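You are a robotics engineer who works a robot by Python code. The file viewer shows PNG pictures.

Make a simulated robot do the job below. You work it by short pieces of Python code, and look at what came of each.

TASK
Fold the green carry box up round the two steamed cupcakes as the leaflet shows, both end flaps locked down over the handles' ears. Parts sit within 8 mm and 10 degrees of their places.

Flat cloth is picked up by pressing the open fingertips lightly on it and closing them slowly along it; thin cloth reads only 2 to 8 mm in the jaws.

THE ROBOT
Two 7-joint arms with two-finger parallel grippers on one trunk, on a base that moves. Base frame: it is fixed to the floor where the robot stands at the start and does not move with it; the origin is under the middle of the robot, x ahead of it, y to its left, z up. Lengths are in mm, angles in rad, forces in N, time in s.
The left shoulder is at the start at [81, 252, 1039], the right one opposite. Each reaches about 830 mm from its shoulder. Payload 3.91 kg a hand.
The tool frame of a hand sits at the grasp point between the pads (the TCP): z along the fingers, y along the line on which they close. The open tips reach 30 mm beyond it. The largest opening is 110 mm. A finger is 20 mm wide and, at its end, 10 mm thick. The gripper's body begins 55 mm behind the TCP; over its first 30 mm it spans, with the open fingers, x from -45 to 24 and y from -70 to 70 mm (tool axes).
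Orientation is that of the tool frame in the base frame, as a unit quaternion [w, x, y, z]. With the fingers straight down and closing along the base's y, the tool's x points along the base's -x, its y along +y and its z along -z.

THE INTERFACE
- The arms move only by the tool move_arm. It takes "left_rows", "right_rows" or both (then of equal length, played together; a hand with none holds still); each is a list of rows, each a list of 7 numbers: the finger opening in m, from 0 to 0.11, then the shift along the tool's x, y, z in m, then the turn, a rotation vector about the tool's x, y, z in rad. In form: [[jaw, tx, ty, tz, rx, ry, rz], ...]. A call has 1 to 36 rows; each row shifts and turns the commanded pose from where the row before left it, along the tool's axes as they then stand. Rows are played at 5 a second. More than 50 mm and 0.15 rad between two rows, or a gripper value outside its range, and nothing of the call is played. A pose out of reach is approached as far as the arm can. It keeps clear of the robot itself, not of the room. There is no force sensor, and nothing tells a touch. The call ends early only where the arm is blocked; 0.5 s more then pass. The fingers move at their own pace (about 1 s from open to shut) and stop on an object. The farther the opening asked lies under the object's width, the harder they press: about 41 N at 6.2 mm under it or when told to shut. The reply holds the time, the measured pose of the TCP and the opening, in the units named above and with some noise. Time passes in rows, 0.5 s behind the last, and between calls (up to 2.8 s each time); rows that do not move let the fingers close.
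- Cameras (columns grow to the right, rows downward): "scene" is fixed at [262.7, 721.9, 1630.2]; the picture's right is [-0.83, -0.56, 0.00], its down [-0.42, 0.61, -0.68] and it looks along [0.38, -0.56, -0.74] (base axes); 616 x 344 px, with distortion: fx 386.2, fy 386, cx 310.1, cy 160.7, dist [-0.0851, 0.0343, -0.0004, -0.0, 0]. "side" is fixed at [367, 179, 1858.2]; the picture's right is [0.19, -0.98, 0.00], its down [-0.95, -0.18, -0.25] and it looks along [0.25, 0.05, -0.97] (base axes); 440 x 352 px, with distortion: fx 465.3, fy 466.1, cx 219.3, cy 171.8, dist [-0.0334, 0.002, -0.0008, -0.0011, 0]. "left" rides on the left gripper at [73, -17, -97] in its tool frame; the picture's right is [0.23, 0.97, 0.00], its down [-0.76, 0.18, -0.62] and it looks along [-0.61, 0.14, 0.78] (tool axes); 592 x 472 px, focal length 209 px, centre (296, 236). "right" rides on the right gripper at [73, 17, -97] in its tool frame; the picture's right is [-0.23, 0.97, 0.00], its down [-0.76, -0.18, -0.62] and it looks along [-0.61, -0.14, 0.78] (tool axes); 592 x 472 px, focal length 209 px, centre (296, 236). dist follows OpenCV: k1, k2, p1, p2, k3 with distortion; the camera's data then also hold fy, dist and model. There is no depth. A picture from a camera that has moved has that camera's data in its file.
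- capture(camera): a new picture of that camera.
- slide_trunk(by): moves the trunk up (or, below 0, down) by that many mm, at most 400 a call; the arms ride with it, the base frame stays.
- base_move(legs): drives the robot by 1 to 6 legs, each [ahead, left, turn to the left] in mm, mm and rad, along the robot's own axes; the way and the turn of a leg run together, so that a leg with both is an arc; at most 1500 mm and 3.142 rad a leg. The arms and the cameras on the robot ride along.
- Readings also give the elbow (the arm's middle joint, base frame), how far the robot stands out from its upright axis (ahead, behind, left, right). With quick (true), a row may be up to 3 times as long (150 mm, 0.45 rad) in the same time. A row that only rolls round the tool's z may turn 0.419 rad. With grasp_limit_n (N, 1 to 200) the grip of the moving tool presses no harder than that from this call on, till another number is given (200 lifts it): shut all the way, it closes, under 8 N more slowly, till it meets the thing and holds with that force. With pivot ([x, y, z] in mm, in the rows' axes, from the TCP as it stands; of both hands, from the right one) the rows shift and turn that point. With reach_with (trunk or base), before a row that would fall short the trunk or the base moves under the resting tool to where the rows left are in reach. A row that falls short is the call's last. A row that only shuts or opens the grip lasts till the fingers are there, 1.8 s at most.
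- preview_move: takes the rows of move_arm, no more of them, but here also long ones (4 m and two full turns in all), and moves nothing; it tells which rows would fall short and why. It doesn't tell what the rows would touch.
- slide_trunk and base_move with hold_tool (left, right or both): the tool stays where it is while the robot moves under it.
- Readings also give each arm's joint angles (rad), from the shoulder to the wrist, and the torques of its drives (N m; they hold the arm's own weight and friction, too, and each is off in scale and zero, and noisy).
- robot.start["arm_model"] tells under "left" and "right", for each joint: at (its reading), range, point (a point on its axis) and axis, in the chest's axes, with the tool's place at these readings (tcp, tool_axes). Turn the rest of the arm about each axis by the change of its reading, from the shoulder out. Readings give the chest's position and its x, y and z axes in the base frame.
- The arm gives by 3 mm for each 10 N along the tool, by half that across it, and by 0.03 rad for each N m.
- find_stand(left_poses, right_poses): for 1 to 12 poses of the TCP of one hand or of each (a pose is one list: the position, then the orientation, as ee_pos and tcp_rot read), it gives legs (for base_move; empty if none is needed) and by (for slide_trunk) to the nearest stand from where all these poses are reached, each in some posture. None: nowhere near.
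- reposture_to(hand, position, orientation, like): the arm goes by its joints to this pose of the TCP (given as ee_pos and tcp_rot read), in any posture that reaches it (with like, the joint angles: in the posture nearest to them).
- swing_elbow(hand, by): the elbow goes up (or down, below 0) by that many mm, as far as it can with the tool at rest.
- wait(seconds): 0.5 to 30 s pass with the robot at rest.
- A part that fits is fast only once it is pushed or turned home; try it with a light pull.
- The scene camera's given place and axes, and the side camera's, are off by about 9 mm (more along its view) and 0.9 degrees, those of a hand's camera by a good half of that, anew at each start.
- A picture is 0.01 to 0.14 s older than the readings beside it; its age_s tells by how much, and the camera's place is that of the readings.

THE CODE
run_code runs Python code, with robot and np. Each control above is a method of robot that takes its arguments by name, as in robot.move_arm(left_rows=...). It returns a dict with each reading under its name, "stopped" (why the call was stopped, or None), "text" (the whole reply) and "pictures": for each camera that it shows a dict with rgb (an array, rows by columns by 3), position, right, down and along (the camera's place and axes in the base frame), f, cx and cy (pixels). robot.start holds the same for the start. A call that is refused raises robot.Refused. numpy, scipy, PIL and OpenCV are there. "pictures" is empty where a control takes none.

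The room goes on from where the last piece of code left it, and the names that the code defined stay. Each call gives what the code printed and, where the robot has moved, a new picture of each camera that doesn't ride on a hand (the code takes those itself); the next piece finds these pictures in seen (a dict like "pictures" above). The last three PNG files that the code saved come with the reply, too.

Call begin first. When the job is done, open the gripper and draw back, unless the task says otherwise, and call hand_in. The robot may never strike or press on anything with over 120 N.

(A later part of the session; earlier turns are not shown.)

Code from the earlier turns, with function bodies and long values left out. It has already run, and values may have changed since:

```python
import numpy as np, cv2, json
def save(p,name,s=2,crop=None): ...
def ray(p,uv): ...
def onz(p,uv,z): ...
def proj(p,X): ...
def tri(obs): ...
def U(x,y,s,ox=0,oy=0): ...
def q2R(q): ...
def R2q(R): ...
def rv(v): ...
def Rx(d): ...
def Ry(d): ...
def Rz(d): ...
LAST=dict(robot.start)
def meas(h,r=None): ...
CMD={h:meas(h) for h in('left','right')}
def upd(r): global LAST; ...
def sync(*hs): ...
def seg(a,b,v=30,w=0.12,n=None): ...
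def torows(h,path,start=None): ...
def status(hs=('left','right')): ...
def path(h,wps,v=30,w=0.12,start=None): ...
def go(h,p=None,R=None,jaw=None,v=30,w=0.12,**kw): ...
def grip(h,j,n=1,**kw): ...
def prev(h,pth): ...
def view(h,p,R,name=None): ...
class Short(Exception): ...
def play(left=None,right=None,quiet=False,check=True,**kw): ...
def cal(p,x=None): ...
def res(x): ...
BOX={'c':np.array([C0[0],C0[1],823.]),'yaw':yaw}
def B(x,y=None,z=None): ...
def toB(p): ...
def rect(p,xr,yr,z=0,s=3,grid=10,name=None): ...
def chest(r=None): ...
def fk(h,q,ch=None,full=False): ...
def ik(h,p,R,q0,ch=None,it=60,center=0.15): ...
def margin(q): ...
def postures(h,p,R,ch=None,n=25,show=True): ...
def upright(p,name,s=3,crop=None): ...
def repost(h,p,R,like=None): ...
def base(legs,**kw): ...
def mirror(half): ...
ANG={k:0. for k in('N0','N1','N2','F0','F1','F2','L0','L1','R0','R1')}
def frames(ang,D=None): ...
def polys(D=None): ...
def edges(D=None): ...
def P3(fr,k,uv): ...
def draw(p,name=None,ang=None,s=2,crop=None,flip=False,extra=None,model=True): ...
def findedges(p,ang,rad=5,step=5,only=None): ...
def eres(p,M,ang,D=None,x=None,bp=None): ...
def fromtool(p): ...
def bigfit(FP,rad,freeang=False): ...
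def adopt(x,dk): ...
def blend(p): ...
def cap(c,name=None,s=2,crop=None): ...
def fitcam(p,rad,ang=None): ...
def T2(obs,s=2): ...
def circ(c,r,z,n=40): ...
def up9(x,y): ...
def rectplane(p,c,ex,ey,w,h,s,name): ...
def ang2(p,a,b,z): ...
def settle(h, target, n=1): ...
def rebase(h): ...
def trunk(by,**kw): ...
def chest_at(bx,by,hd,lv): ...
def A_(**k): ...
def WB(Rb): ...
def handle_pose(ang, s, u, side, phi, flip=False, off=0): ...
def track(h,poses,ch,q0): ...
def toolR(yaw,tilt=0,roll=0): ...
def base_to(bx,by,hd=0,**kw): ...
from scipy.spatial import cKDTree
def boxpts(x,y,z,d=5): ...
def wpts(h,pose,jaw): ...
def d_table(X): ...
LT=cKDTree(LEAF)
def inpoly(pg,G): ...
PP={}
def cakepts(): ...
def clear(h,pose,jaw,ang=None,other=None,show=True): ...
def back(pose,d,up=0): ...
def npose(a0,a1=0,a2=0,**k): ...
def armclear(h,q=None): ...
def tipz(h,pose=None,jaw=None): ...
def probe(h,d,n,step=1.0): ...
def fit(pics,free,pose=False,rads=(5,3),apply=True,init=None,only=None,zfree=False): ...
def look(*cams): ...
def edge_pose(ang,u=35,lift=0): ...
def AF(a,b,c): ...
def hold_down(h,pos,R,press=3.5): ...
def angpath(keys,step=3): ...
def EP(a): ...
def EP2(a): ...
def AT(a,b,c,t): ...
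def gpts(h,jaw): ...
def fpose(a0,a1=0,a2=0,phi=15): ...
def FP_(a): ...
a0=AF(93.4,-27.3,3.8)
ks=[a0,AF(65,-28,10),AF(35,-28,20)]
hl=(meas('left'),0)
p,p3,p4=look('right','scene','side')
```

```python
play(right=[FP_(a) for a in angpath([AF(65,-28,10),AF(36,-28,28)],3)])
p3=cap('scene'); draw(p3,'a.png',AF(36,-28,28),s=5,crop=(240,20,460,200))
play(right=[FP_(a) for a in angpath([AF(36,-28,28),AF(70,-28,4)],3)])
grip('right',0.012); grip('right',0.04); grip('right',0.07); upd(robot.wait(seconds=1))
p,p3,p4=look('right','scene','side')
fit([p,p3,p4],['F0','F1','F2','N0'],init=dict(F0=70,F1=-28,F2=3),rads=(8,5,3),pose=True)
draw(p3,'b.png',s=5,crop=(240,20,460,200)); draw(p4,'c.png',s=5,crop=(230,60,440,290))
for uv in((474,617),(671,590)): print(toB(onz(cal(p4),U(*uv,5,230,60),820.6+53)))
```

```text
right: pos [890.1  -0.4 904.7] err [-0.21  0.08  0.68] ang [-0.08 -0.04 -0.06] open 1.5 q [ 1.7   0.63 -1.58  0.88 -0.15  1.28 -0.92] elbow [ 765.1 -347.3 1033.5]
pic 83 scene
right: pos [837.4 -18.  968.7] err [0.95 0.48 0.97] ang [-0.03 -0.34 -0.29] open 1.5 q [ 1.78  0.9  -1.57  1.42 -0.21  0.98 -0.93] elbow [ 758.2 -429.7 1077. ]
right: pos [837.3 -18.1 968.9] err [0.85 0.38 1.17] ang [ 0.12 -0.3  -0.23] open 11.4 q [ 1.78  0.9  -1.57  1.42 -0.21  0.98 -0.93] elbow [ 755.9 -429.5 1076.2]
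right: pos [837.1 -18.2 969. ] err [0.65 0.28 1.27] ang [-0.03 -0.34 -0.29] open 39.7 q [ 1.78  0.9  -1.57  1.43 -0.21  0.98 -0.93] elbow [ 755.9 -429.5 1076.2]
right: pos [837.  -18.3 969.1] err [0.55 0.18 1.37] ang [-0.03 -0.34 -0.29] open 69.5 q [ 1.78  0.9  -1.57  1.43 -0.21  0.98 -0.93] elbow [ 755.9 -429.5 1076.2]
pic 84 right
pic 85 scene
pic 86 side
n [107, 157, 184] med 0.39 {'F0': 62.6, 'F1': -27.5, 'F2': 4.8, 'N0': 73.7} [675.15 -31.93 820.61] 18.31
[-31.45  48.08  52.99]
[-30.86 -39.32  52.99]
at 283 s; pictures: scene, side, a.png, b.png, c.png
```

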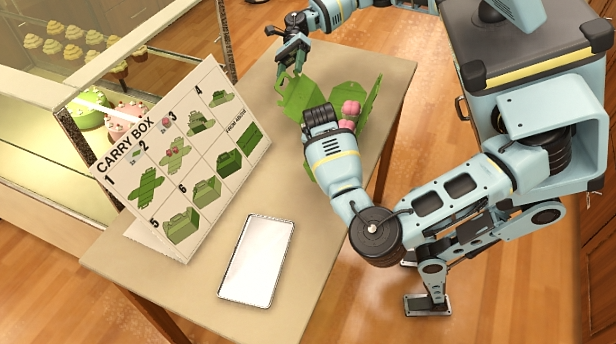

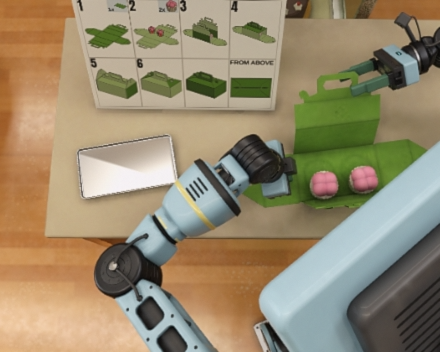

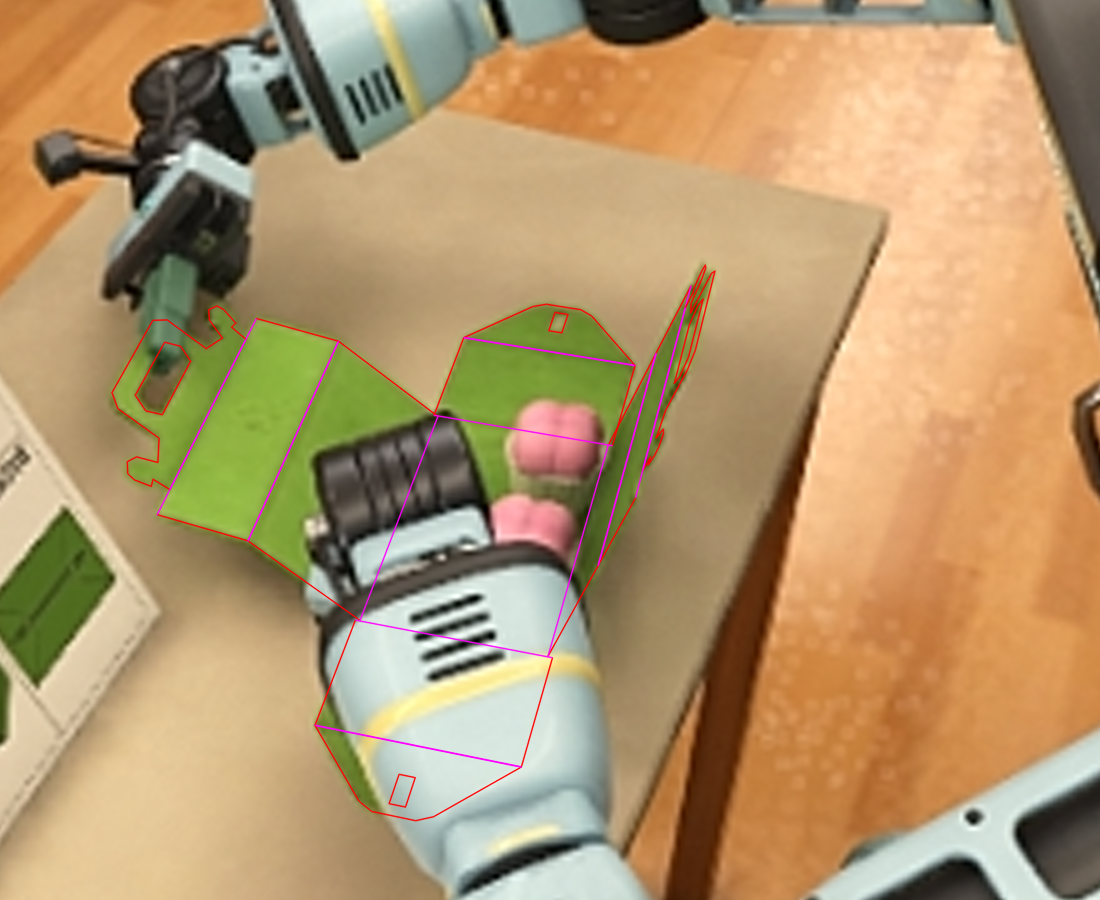

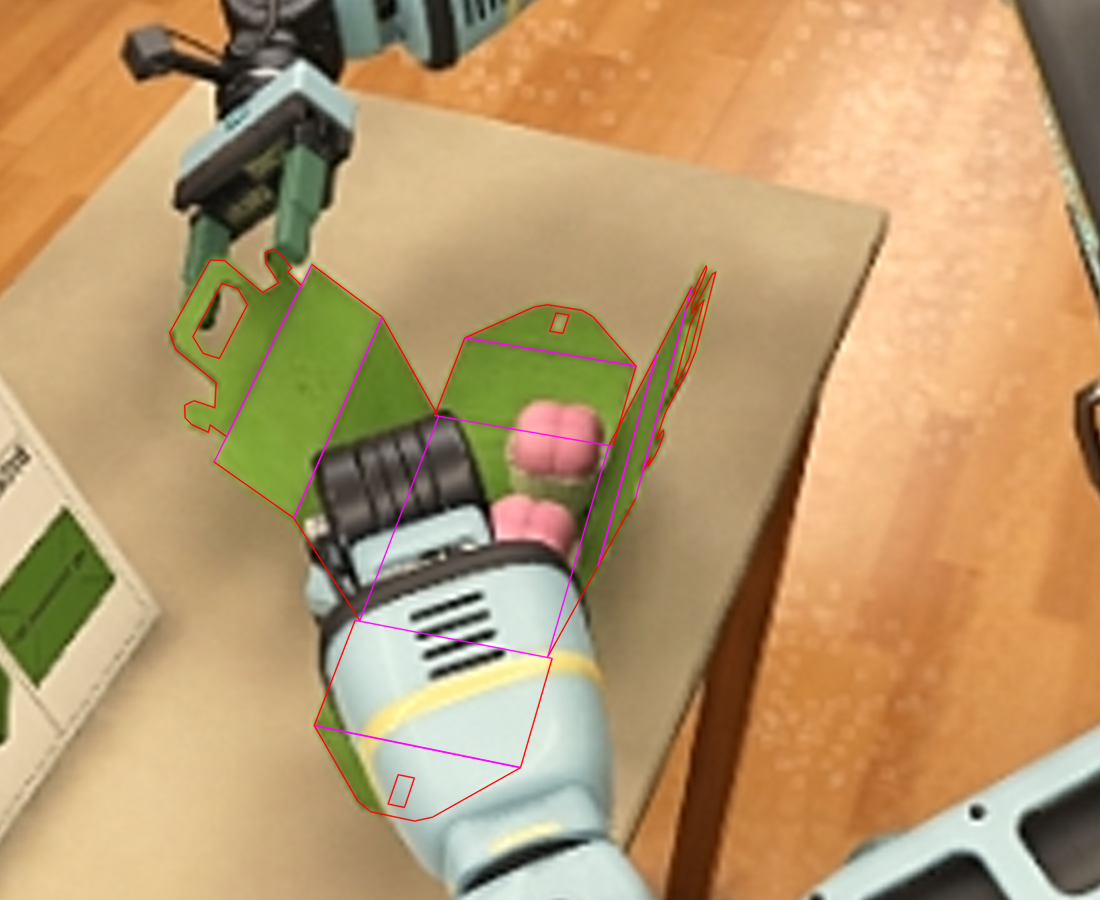

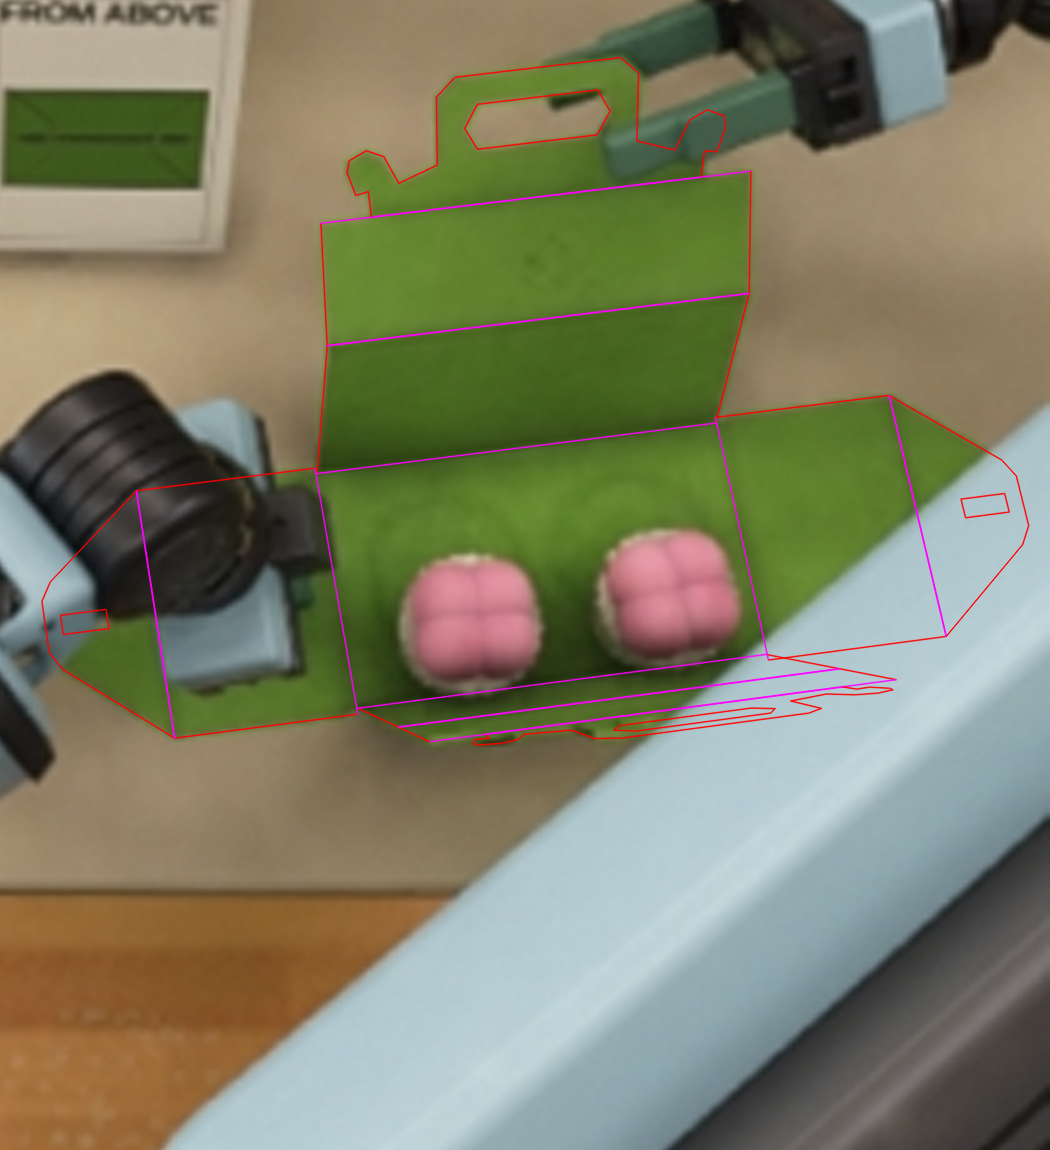

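```python
rebase('right')
go('right',*back(CMD['right'],130,30),v=25)
go('left',B(0,150,110),v=15); rebase('left')
CK={'L':np.array([-31.4,48.]),'R':np.array([-30.9,-39.3])}
def cakepts(): return np.vstack([circ(B(c[0],c[1],0),r,BOX['c'][2]+z) for c in CK.values() for r,z in((25,0),(28,15),(32,33),(30,45),(22,55),(10,57))])
def forearm(h,q,ch=None):
    pts=fk(h,q,ch,True)[2]; w,e=pts[5],pts[3]; d=(e-w)/np.linalg.norm(e-w); s=np.arange(0,310,10.)
    return w+s[:,None]*d,np.interp(s,[0,60,85,130,230,310],[45,45,70,68,48,60])
def foreclear(h,q,ang=None,ch=None):
    C,r=forearm(h,q,ch); fr=frames(ang or ANG); X=np.vstack([B(P3(fr,k,PP[k])) for k in PP])
    return float((cKDTree(X).query(C)[0]-r).min()),float((LT.query(C)[0]-r).min()),min(d_table(c[None])-x for c,x in zip(C,r))
RC=toolR(180,10)
for k,c in CK.items():
    for pos in(c,[0,np.sign(c[1])*43]):
        ps=(B(pos[0],pos[1],47),RC); clear('left',ps,0.072,ANG)
        q,e=ik('left',*ps,[1.7,.4,-1.3,1.6,1.5,-1.4,-2]); print(q,e,foreclear('left',q))
print(toB(CMD['right'][0]))
```

```text
right: pos [ 897.1 -129.9 1023.6] err [-1.87  0.09  0.3 ] ang [ 0.06 -0.21 -0.35] open 69.5 q [ 1.88  1.06 -1.55  1.27 -0.2   1.31 -0.89] elbow [ 745.2 -476.8 1104.5]
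left: pos [626.2 109.8 933. ] err [-1.82 -0.67  2.39] ang [ 0.18  0.06 -0.12] open 0.0 q [ 1.67  0.53 -1.2   1.89  1.52 -1.45 -0.5 ] elbow [ 361.6  369.3 1034.3]
{'tabF': 17, 'tabB': 98, 'leaf': 138, 'cake': 4, 'F:N0': 14, 'B:N1': 20, 'F:L0': 16}
[ 1.95  0.06 -1.7   1.61  1.64 -1.48 -1.81] 5.402733741283124e-13 (58.98546851941748, 218.98804851953713, np.float64(178.5016357567745))
{'tabF': 17, 'tabB': 98, 'leaf': 113, 'cake': 5, 'F:L0': 17}
[ 1.94  0.01 -1.69  1.46  1.65 -1.5  -1.91] 7.217931953091961e-13 (70.55557563168844, 195.7140263624453, np.float64(178.24231478949517))
{'tabF': 17, 'tabB': 98, 'leaf': 181, 'cake': 4, 'F:N0': 15, 'B:N1': 21, 'F:R0': 18}
[ 1.91 -0.2  -1.68  1.36  1.63 -1.5  -1.8 ] 5.678704412750831e-13 (34.11601761915742, 224.18678810196633, np.float64(175.9490396721308))
{'tabF': 17, 'tabB': 98, 'leaf': 164, 'cake': 6, 'F:R0': 17}
[ 1.91 -0.24 -1.66  1.2   1.63 -1.53 -1.91] 6.987085003325283e-13 (48.18454588101558, 207.6669857491177, np.float64(175.67392246019497))
[ 181.67 -163.42  202.69]
at 286 s; pictures: scene, side
```

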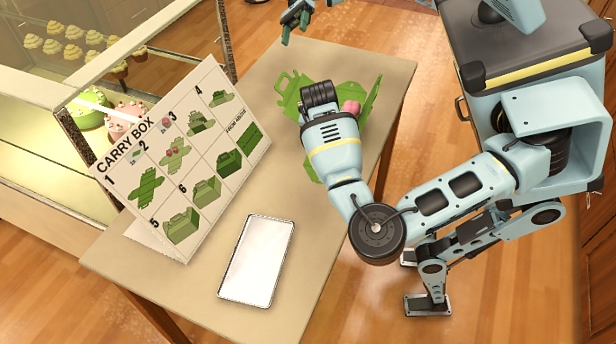

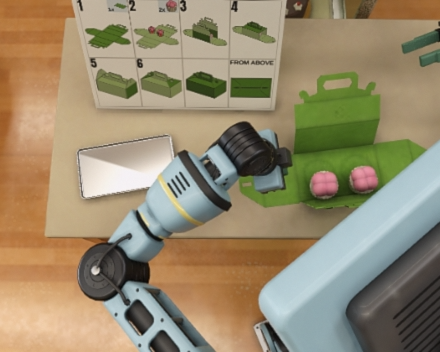

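```python
def checkpath(h,pth,jaw,ang=None,other=None,every=2):
    worst={}
    for w in pth[::every]+[pth[-1]]:
        for k,v in clear(h,w[:2],jaw,ang or ANG,other,show=False).items(): worst[k]=min(worst.get(k,1e9),v)
    print(h,'min',{k:round(float(v)) for k,v in worst.items()}); return worst
go('right',*back(CMD['right'],60,30),v=25)
pth=path('left',[(B(10,170,170),toolR(-140,15),0.072),(B(10,48,170),RC)],v=25,w=.12)
checkpath('left',pth,0.072,other=(meas('right'),0.07)); play(left=pth,grasp_limit_n=4); rebase('left')
pa=cap('left')
pth=path('left',[(B(-20,5,120),RC)],v=15); checkpath('left',pth,0.072); play(left=pth)
pb=cap('left'); p3,p4=look('scene','side')
fit([pa,pb,p3,p4],['F0','N0'],rads=(4,3),pose=True)
draw(pa,'a.png'); draw(pb,'b.png')
```

```text
right: pos [ 926.6 -181.  1063.3] err [-0.98  0.53 -1.17] ang [-0.03 -0.34 -0.29] open 69.5 q [ 1.94  1.08 -1.51  1.12 -0.22  1.5  -0.83] elbow [ 738.4 -485.8 1115.5]
left min {'tabF': 89, 'tabB': 160, 'leaf': 150, 'cake': 77, 'hand': 202}
left: pos [670.6  18.1 990. ] err [ 1.04  1.32 -0.61] ang [ 0.37 -0.18  0.02] open 71.7 q [ 2.02  0.01 -1.41  1.45  1.69 -1.78 -1.89] elbow [ 490.2  246.1 1131. ]
pic 87 left
left min {'tabF': 90, 'tabB': 171, 'leaf': 160, 'cake': 32}
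left: pos [654.4 -35.4 940.4] err [-0.2  -1.93 -0.21] ang [ 0.27 -0.19  0.27] open 71.7 q [ 1.94 -0.07 -1.49  1.48  1.63 -1.69 -1.79] elbow [ 498.6  217.6 1105.9]
pic 88 left
pic 89 scene
pic 90 side
n [223, 159, 140, 125] med 0.41 {'F0': 62.8, 'N0': 73.8} [675.62 -31.61 820.6 ] 18.37
at 292 s; pictures: scene, side, a.png, b.png
```

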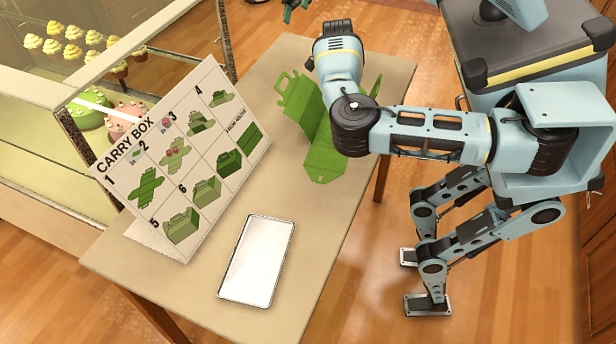

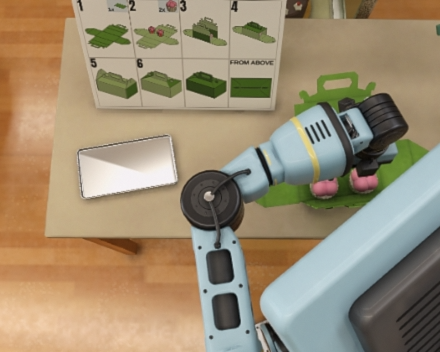

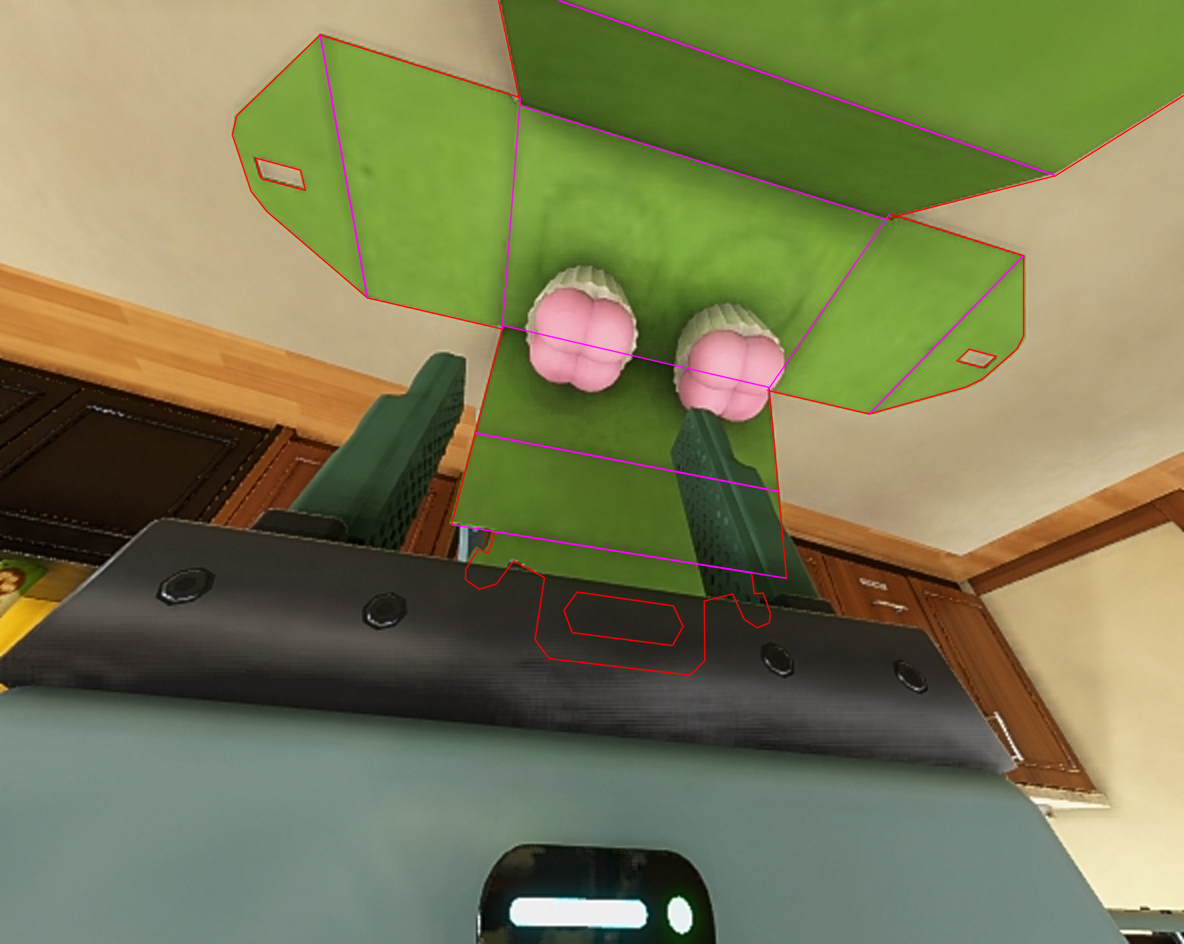

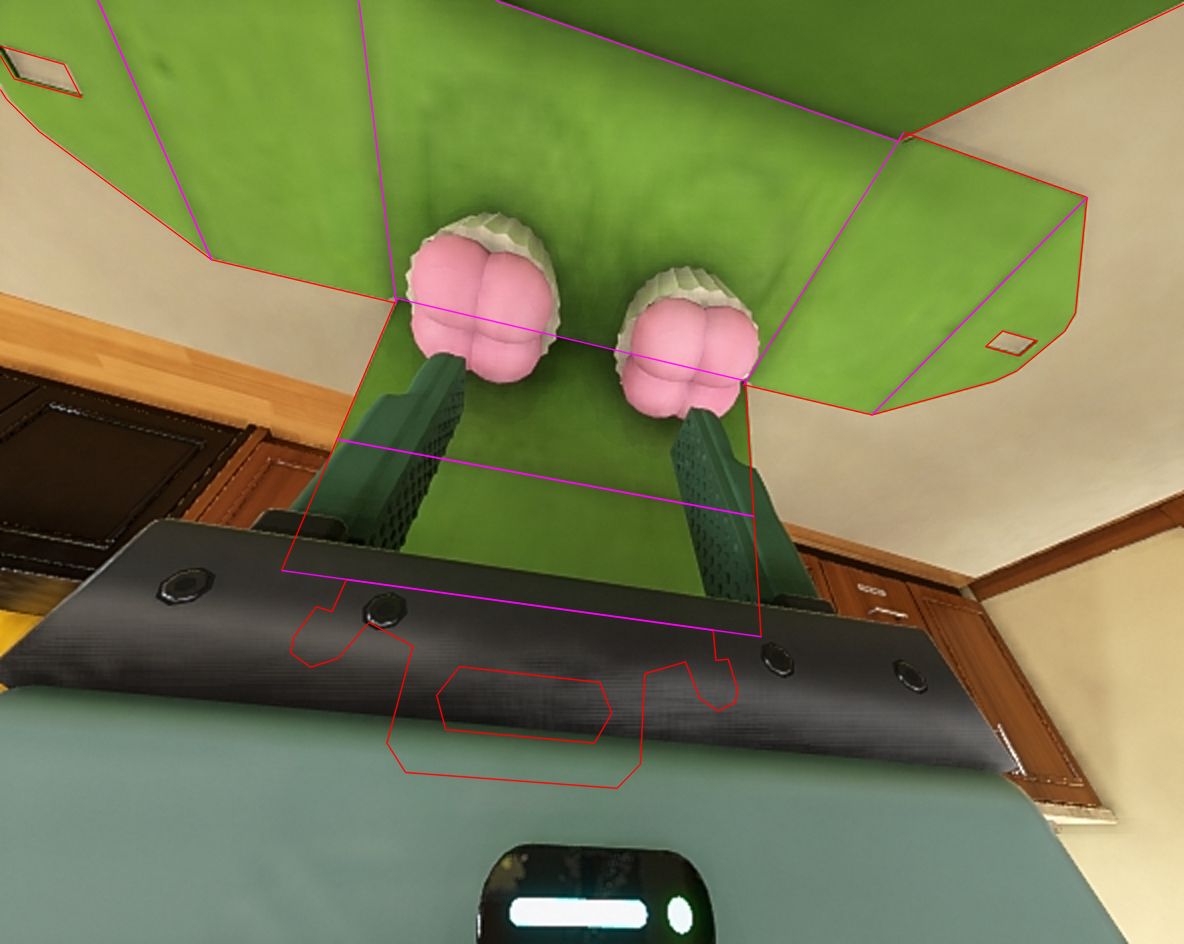

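```python
for k,a,b,c in(('L',(580,353),(473,333),(474,617)),('R',(730,390),(690,381),(671,590))):
    X,e=T2([(pa,a),(pb,b)]); print(k,toB(X),e,[toB(onz(cal(p),U(*uv,2),820.6+53.5)) for p,uv in((pa,a),(pb,b))])
zc=820.6+47
print(ang2(pb,(491,253),(466,368),zc)-BOX['yaw'],ang2(pb,(707,308),(680,418),zc)-BOX['yaw'])
CK={'L':np.array([-30.5,46.5]),'R':np.array([-30,-40.5])}
ex=[circ(B(c[0],c[1],0),r,820.6+z) for c in CK.values() for r,z in((25.5,0),(31.5,35))]
draw(pb,'a.png',s=5,crop=(180,80,400,230),extra=ex);draw(pa,'b.png',s=6,crop=(240,100,420,230),extra=ex)
rect(pb,(-70,10),(-90,90),z=50,s=7,name='c.png');
```

```text
L [-30.18  45.56  51.75] [0.7, 0.7] [array([-28.26,  45.75,  53.5 ]), array([-29.82,  45.24,  53.5 ])]
R [-41.13 -50.82  35.64] [0.5, 0.5] [array([-29.95, -41.57,  53.5 ]), array([-28.85, -43.53,  53.5 ])]
-188.98352391797704 -168.08965400316788
at 292 s; pictures: a.png, b.png, c.png
```

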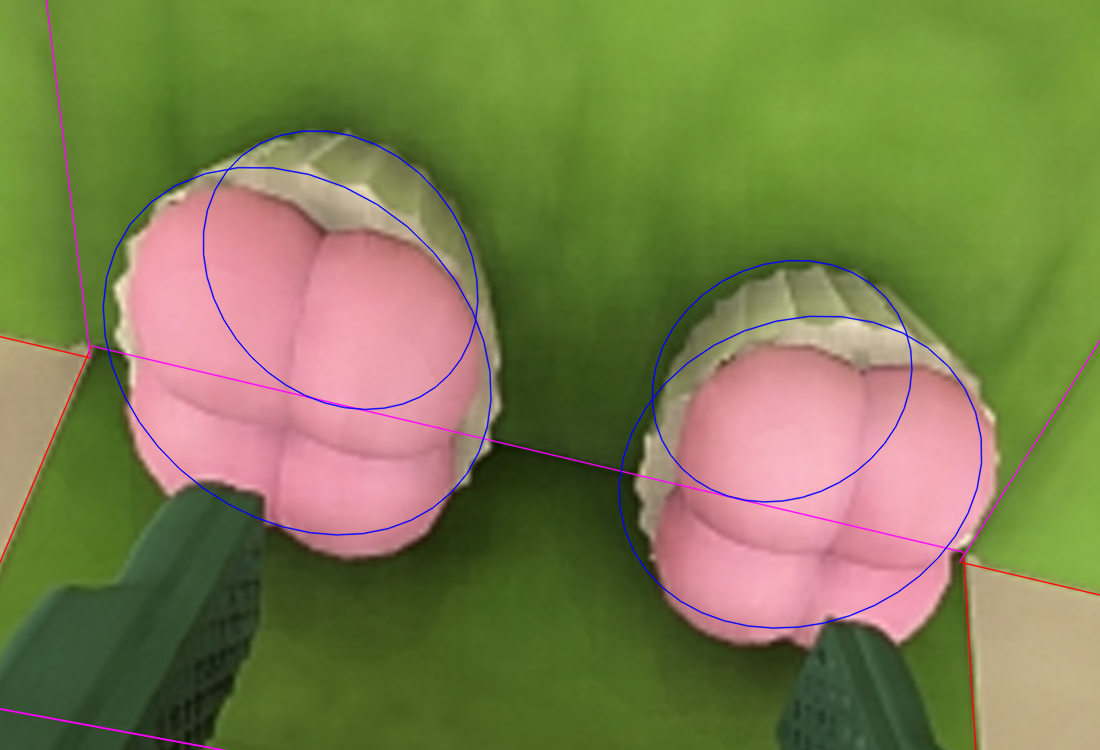

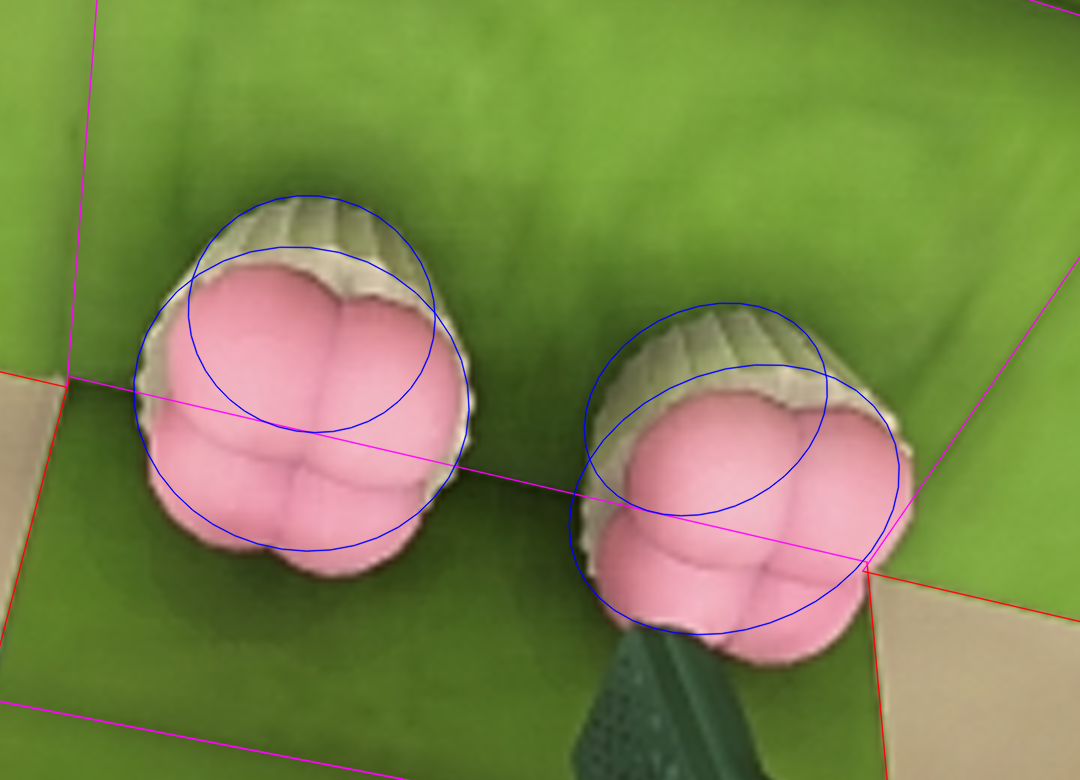

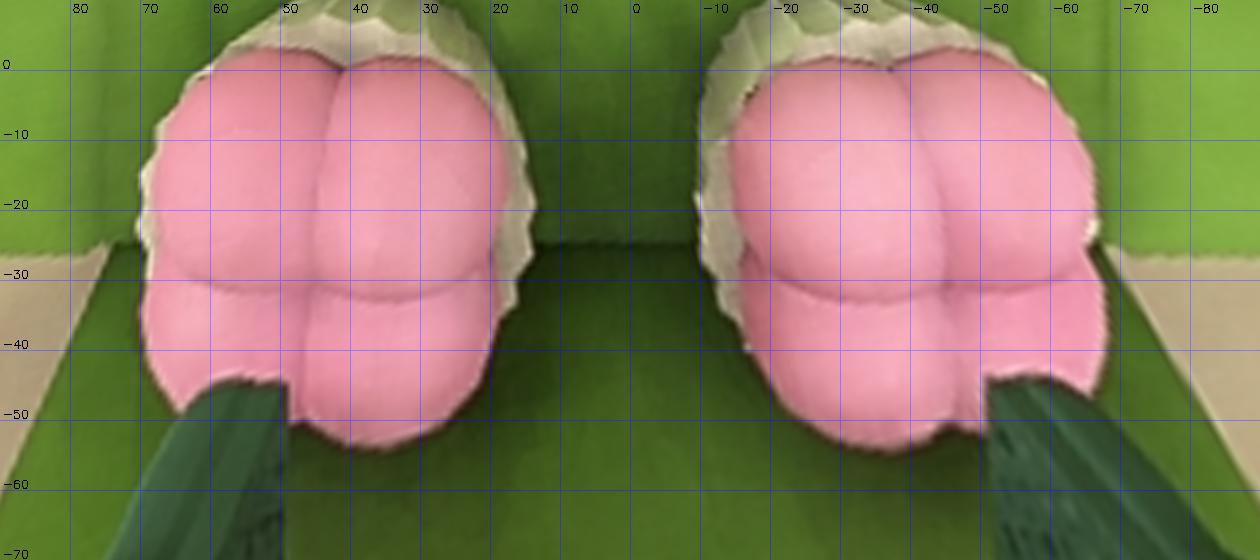

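```python
CK={'L':np.array([-30.2,45.3]),'R':np.array([-30.,-43.])}
def cakepose(c,yaw=0,z=47): 
    R=toolR(180+yaw,10); return (B(c[0],c[1],35)-R[:,2]*(z-35)/np.cos(np.radians(10)),R)
ps=cakepose(CK['R'],1)
go('left',*back(ps,65),v=15); rebase('left')
go('left',*back(ps,25),v=8); rebase('left')
go('left',*ps,v=6); print(foreclear('left',LAST['left_joint angles']))
p=cap('left'); draw(p,'a.png',extra=[circ(B(*CK['R'],0),31.5,855.6)])
```

```text
left: pos [672.  -77.6 931.2] err [-1.35 -0.17 -0.41] ang [-0.09 -0.35  0.06] open 71.7 q [ 1.94 -0.21 -1.49  1.33  1.61 -1.68 -1.78] elbow [ 514.   176.5 1098.7]
left: pos [668.7 -78.9 892.1] err [ 1.9   0.84 -0.12] ang [-0.07 -0.47  0.06] open 71.7 q [ 1.88 -0.21 -1.55  1.34  1.57 -1.62 -1.78] elbow [ 510.1  176.5 1081.8]
left: pos [662.7 -83.1 869.2] err [-0.   -1.92  1.6 ] ang [-0.09 -0.35  0.06] open 71.7 q [ 1.84 -0.2  -1.58  1.35  1.54 -1.59 -1.78] elbow [ 508.5  178.8 1067.4]
(30.10569812553861, 220.9425241964974, np.float64(169.7059623922785))
pic 91 left
at 296 s; pictures: scene, side, a.png
```

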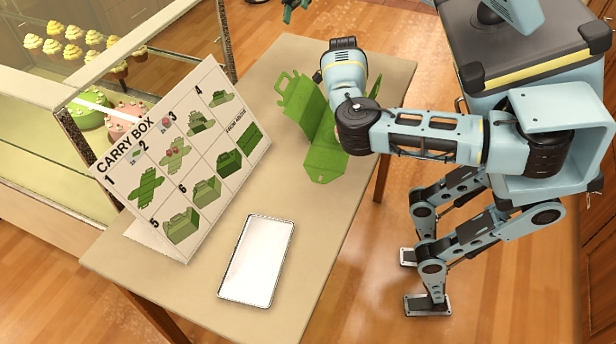

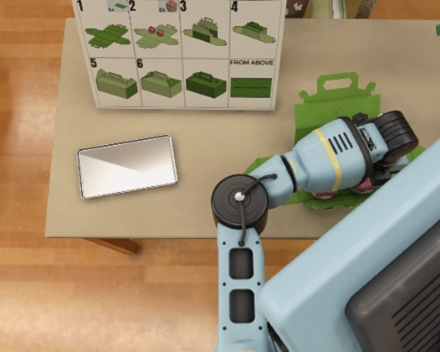

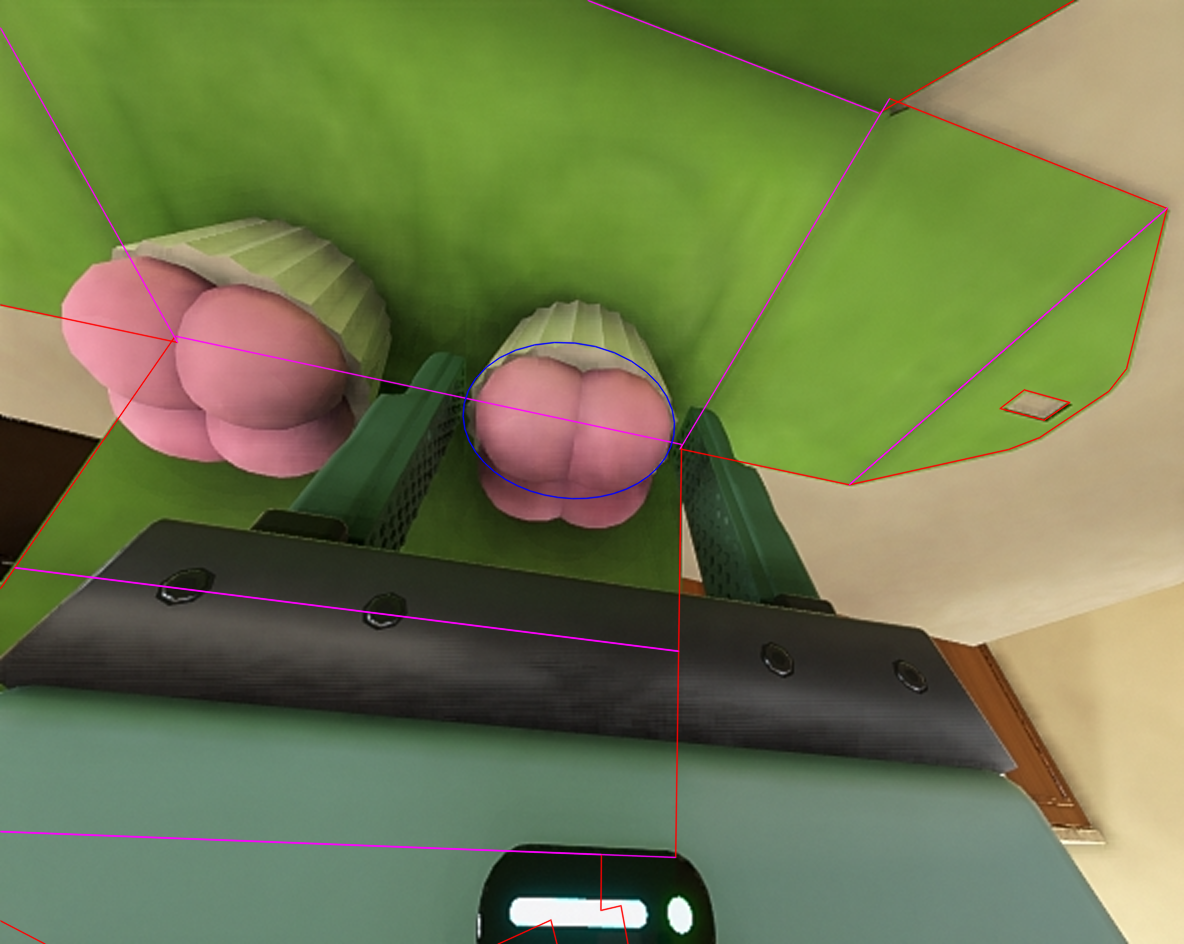

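```python
def shift_cake(k,yaw,target):
    grip('left',0.0,n=2,grasp_limit_n=4); upd(robot.wait(seconds=0.6))
    assert 57<LAST['left_opening']<65
    rebase('left'); z0=meas('left')[0][2]
    ps=cakepose(target,0); tp=ps[0].copy(); tp[2]=z0+6
    play(left=path('left',[(CMD['left'][0]+[0,0,6],None),(tp,ps[1])],v=4)); rebase('left')
    tp[2]=z0-0.3
    go('left',tp,v=1.5); print(toB(meas('left')[0]),toB(tp))
    p=cap('left')
    grip('left',0.073,n=2)
    go('left',*back(CMD['left'],65),v=10); rebase('left'); CK[k]=np.array(target,float)
    return p
p=shift_cake('R',1,[0,-43]); draw(p,'a.png',extra=[circ(B(0,-43,0),31.5,855.6),circ(B(0,-43,0),35,820.6)])
ps=cakepose(CK['L'],-3.6)
go('left',*back(ps,65),v=15); rebase('left')
go('left',*back(ps,25),v=8); rebase('left')
go('left',*ps,v=6)
p=cap('left'); draw(p,'b.png',extra=[circ(B(*CK['L'],0),31.5,855.6),circ(B(0,-43,0),31.5,855.6)])
```

```text
left: pos [662.7 -83.3 869. ] err [-0.   -2.12  1.4 ] ang [-0.09 -0.35  0.06] open 61.0 q [ 1.84 -0.2  -1.58  1.35  1.54 -1.59 -1.78] elbow [ 508.5  178.8 1067.4]
left: pos [690.6 -70.2 873.8] err [-0.58  1.56 -1.2 ] ang [-0.07 -0.37  0.  ] open 61.0 q [ 1.85 -0.23 -1.56  1.22  1.54 -1.61 -1.9 ] elbow [ 511.3  166.3 1071.7]
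left: pos [692.2 -73.5 869.1] err [ 1.02 -1.74  0.4 ] ang [-0.06 -0.36  0.13] open 61.0 q [ 1.85 -0.24 -1.57  1.2   1.53 -1.6  -1.9 ] elbow [ 510.2  163.  1068.9]
[  2.53 -44.98  48.5 ] [  2.12 -43.    48.1 ]
pic 92 left
left: pos [692.2 -73.5 869. ] err [ 1.02 -1.74  0.3 ] ang [-0.06 -0.36  0.13] open 73.0 q [ 1.85 -0.24 -1.57  1.2   1.53 -1.6  -1.9 ] elbow [ 510.2  163.  1068.9]
left: pos [702.3 -68.5 933.4] err [ 0.4  -0.3   0.69] ang [-0.06 -0.36  0.13] open 73.0 q [ 1.95 -0.26 -1.49  1.17  1.61 -1.69 -1.92] elbow [ 517.2  164.3 1108.3]
left: pos [644.8   5.8 933.3] err [-0.85  0.52  1.69] ang [-0.03 -0.28  0.34] open 73.0 q [ 1.94  0.04 -1.48  1.58  1.63 -1.7  -1.86] elbow [ 484.9  255.3 1097.1]
left: pos [641.5   4.9 892.2] err [ 2.57  1.39 -0.02] ang [-0.08 -0.18 -0.11] open 73.0 q [ 1.87  0.05 -1.55  1.58  1.57 -1.64 -1.88] elbow [ 480.9  253.6 1079.1]
left: pos [632.9   1.4 867.3] err [-1.83 -1.   -0.3 ] ang [-0.09 -0.18 -0.22] open 73.0 q [ 1.83  0.05 -1.58  1.59  1.53 -1.61 -1.87] elbow [ 477.1  252.4 1064.8]
pic 93 left
at 309 s; pictures: scene, side, a.png, b.png
```

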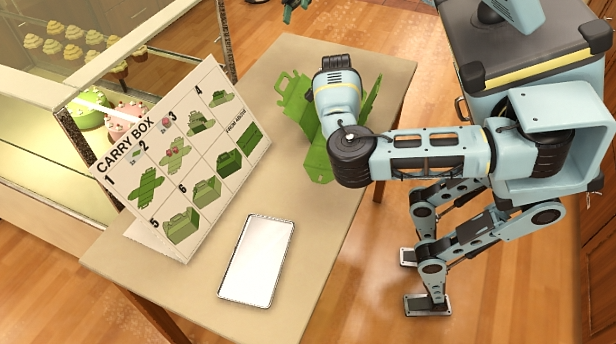

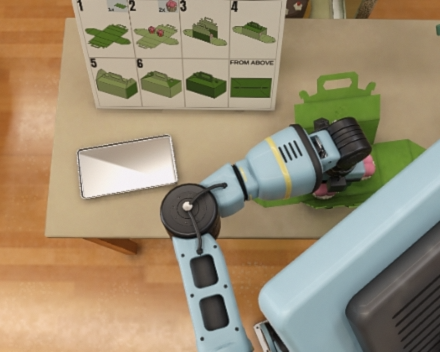

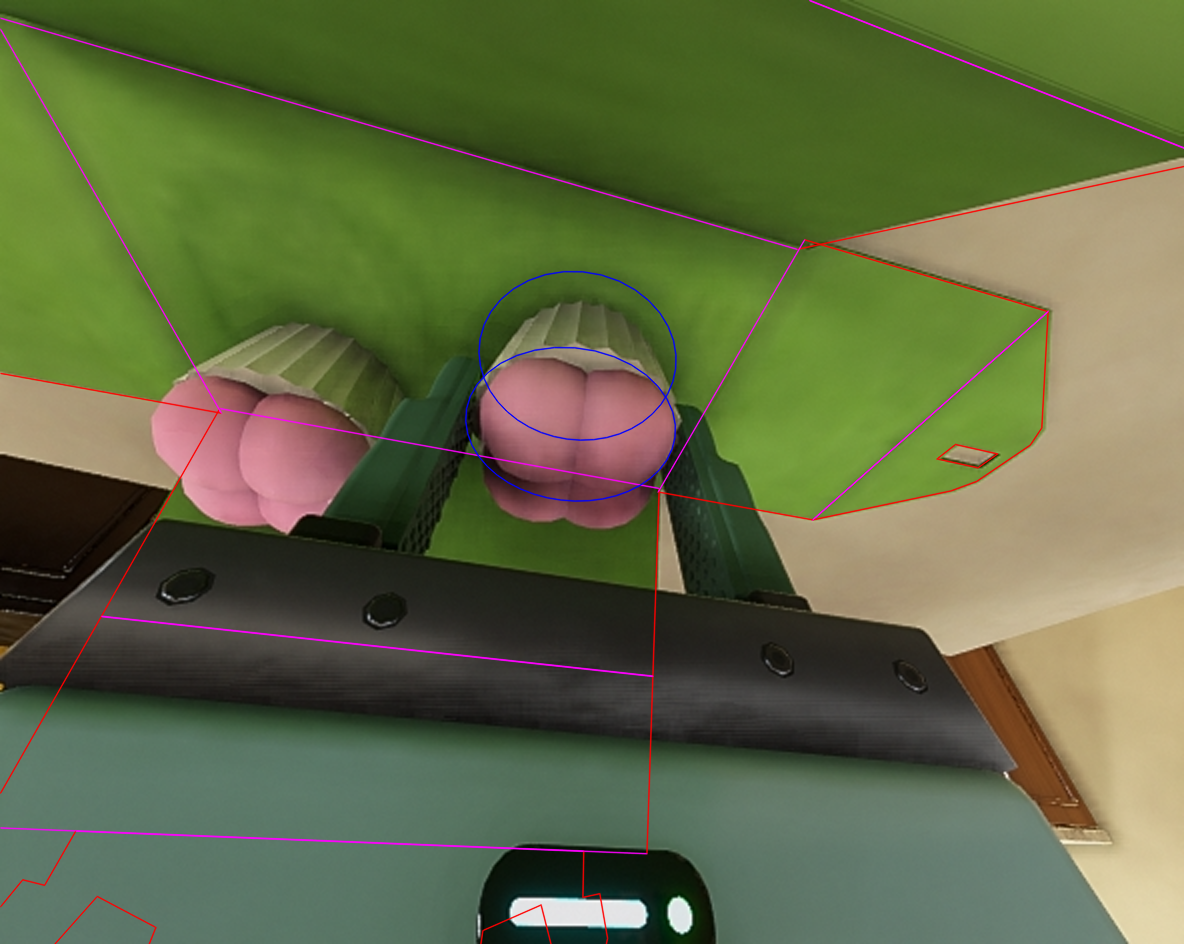

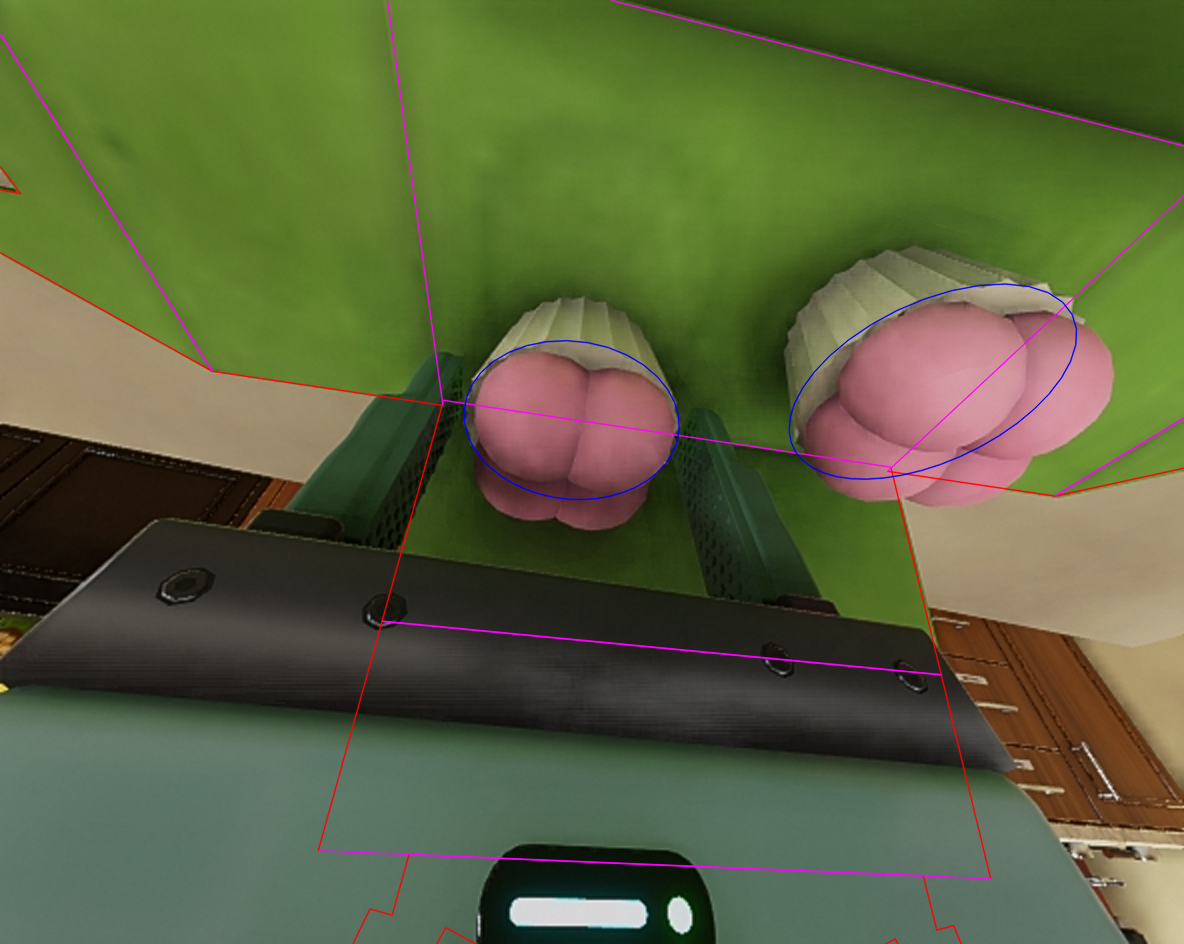

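```python
def rebase(h,g=0.6): CMD[h]=(CMD[h][0]+g*(meas(h)[0]-CMD[h][0]),CMD[h][1])
p=shift_cake('L',-3.6,[-0.5,43]); draw(p,'a.png',extra=[circ(B(0,43,0),31.5,855.6),circ(B(0,43,0),35,820.6)])
go('left',B(-10,10,135),RC,v=15); upd(robot.wait(seconds=.5))
pa=cap('left')
go('left',B(0,200,170),toolR(-130,20),v=25); upd(robot.wait(seconds=.5))
pb,p3,p4=look('left','scene','side')
fit([pa,pb,p3,p4],['F0','F1','F2','N0'],rads=(4,3),pose=True)
ex=[circ(B(0,y,0),r,820.6+z) for y in(43,-43) for r,z in((25.5,0),(31.5,35))]+[circ(B(0,y,0),1,820.6+53) for y in(43,-43)]
draw(pa,'b.png',s=5,crop=(180,50,420,230),extra=ex); draw(p4,'c.png',s=6,crop=(270,110,410,230),extra=ex)
```

```text
left: pos [632.9   1.5 867.2] err [-1.83 -0.9  -0.4 ] ang [-0.09 -0.18 -0.22] open 61.1 q [ 1.83  0.05 -1.58  1.59  1.53 -1.61 -1.87] elbow [ 478.8  257.9 1064.4]
left: pos [663.4   8.5 871.3] err [-0.21 -1.2  -1.9 ] ang [ 0.08  0.   -0.25] open 61.1 q [ 1.84  0.01 -1.55  1.45  1.54 -1.62 -1.91] elbow [ 482.9  241.  1071.7]
left: pos [662.3   8.6 868.7] err [-1.31 -1.1   1.8 ] ang [ 0.08  0.   -0.25] open 61.1 q [ 1.84  0.02 -1.56  1.46  1.53 -1.62 -1.91] elbow [ 483.   242.3 1066.9]
[ 0.03 42.36 48.1 ] [ 1.62 43.   46.3 ]
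pic 94 left
left: pos [662.2   8.6 868.6] err [-1.41 -1.1   1.7 ] ang [ 0.08  0.   -0.25] open 73.3 q [ 1.84  0.02 -1.56  1.46  1.53 -1.62 -1.91] elbow [ 483.   242.3 1066.9]
left: pos [673.1  13.4 931.9] err [-1.22  0.14  0.99] ang [ 0.08  0.   -0.25] open 73.3 q [ 1.95  0.   -1.48  1.44  1.62 -1.7  -1.91] elbow [ 491.1  246.7 1101.2]
left: pos [660.8 -24.  954.2] err [-2.18  1.28 -1.4 ] ang [ 0.08  0.   -0.19] open 73.3 q [ 1.97 -0.06 -1.45  1.46  1.66 -1.73 -1.82] elbow [ 496.9  225.3 1111.2]
pic 95 left
left: pos [611.5 159.1 990.7] err [-1.09  0.91  0.1 ] ang [-0.12  0.12  0.1 ] open 73.3 q [ 1.94  0.53 -1.31  1.72  1.85 -1.68 -1.25] elbow [ 375.4  374.4 1101.7]
pic 96 left
pic 97 scene
pic 98 side
n [164, 276, 97, 234] med 0.5 {'F0': 62.5, 'F1': -29.2, 'F2': 8.6, 'N0': 73.2} [675.39 -31.67 820.59] 18.3
at 321 s; pictures: scene, side, a.png, b.png, c.png
```

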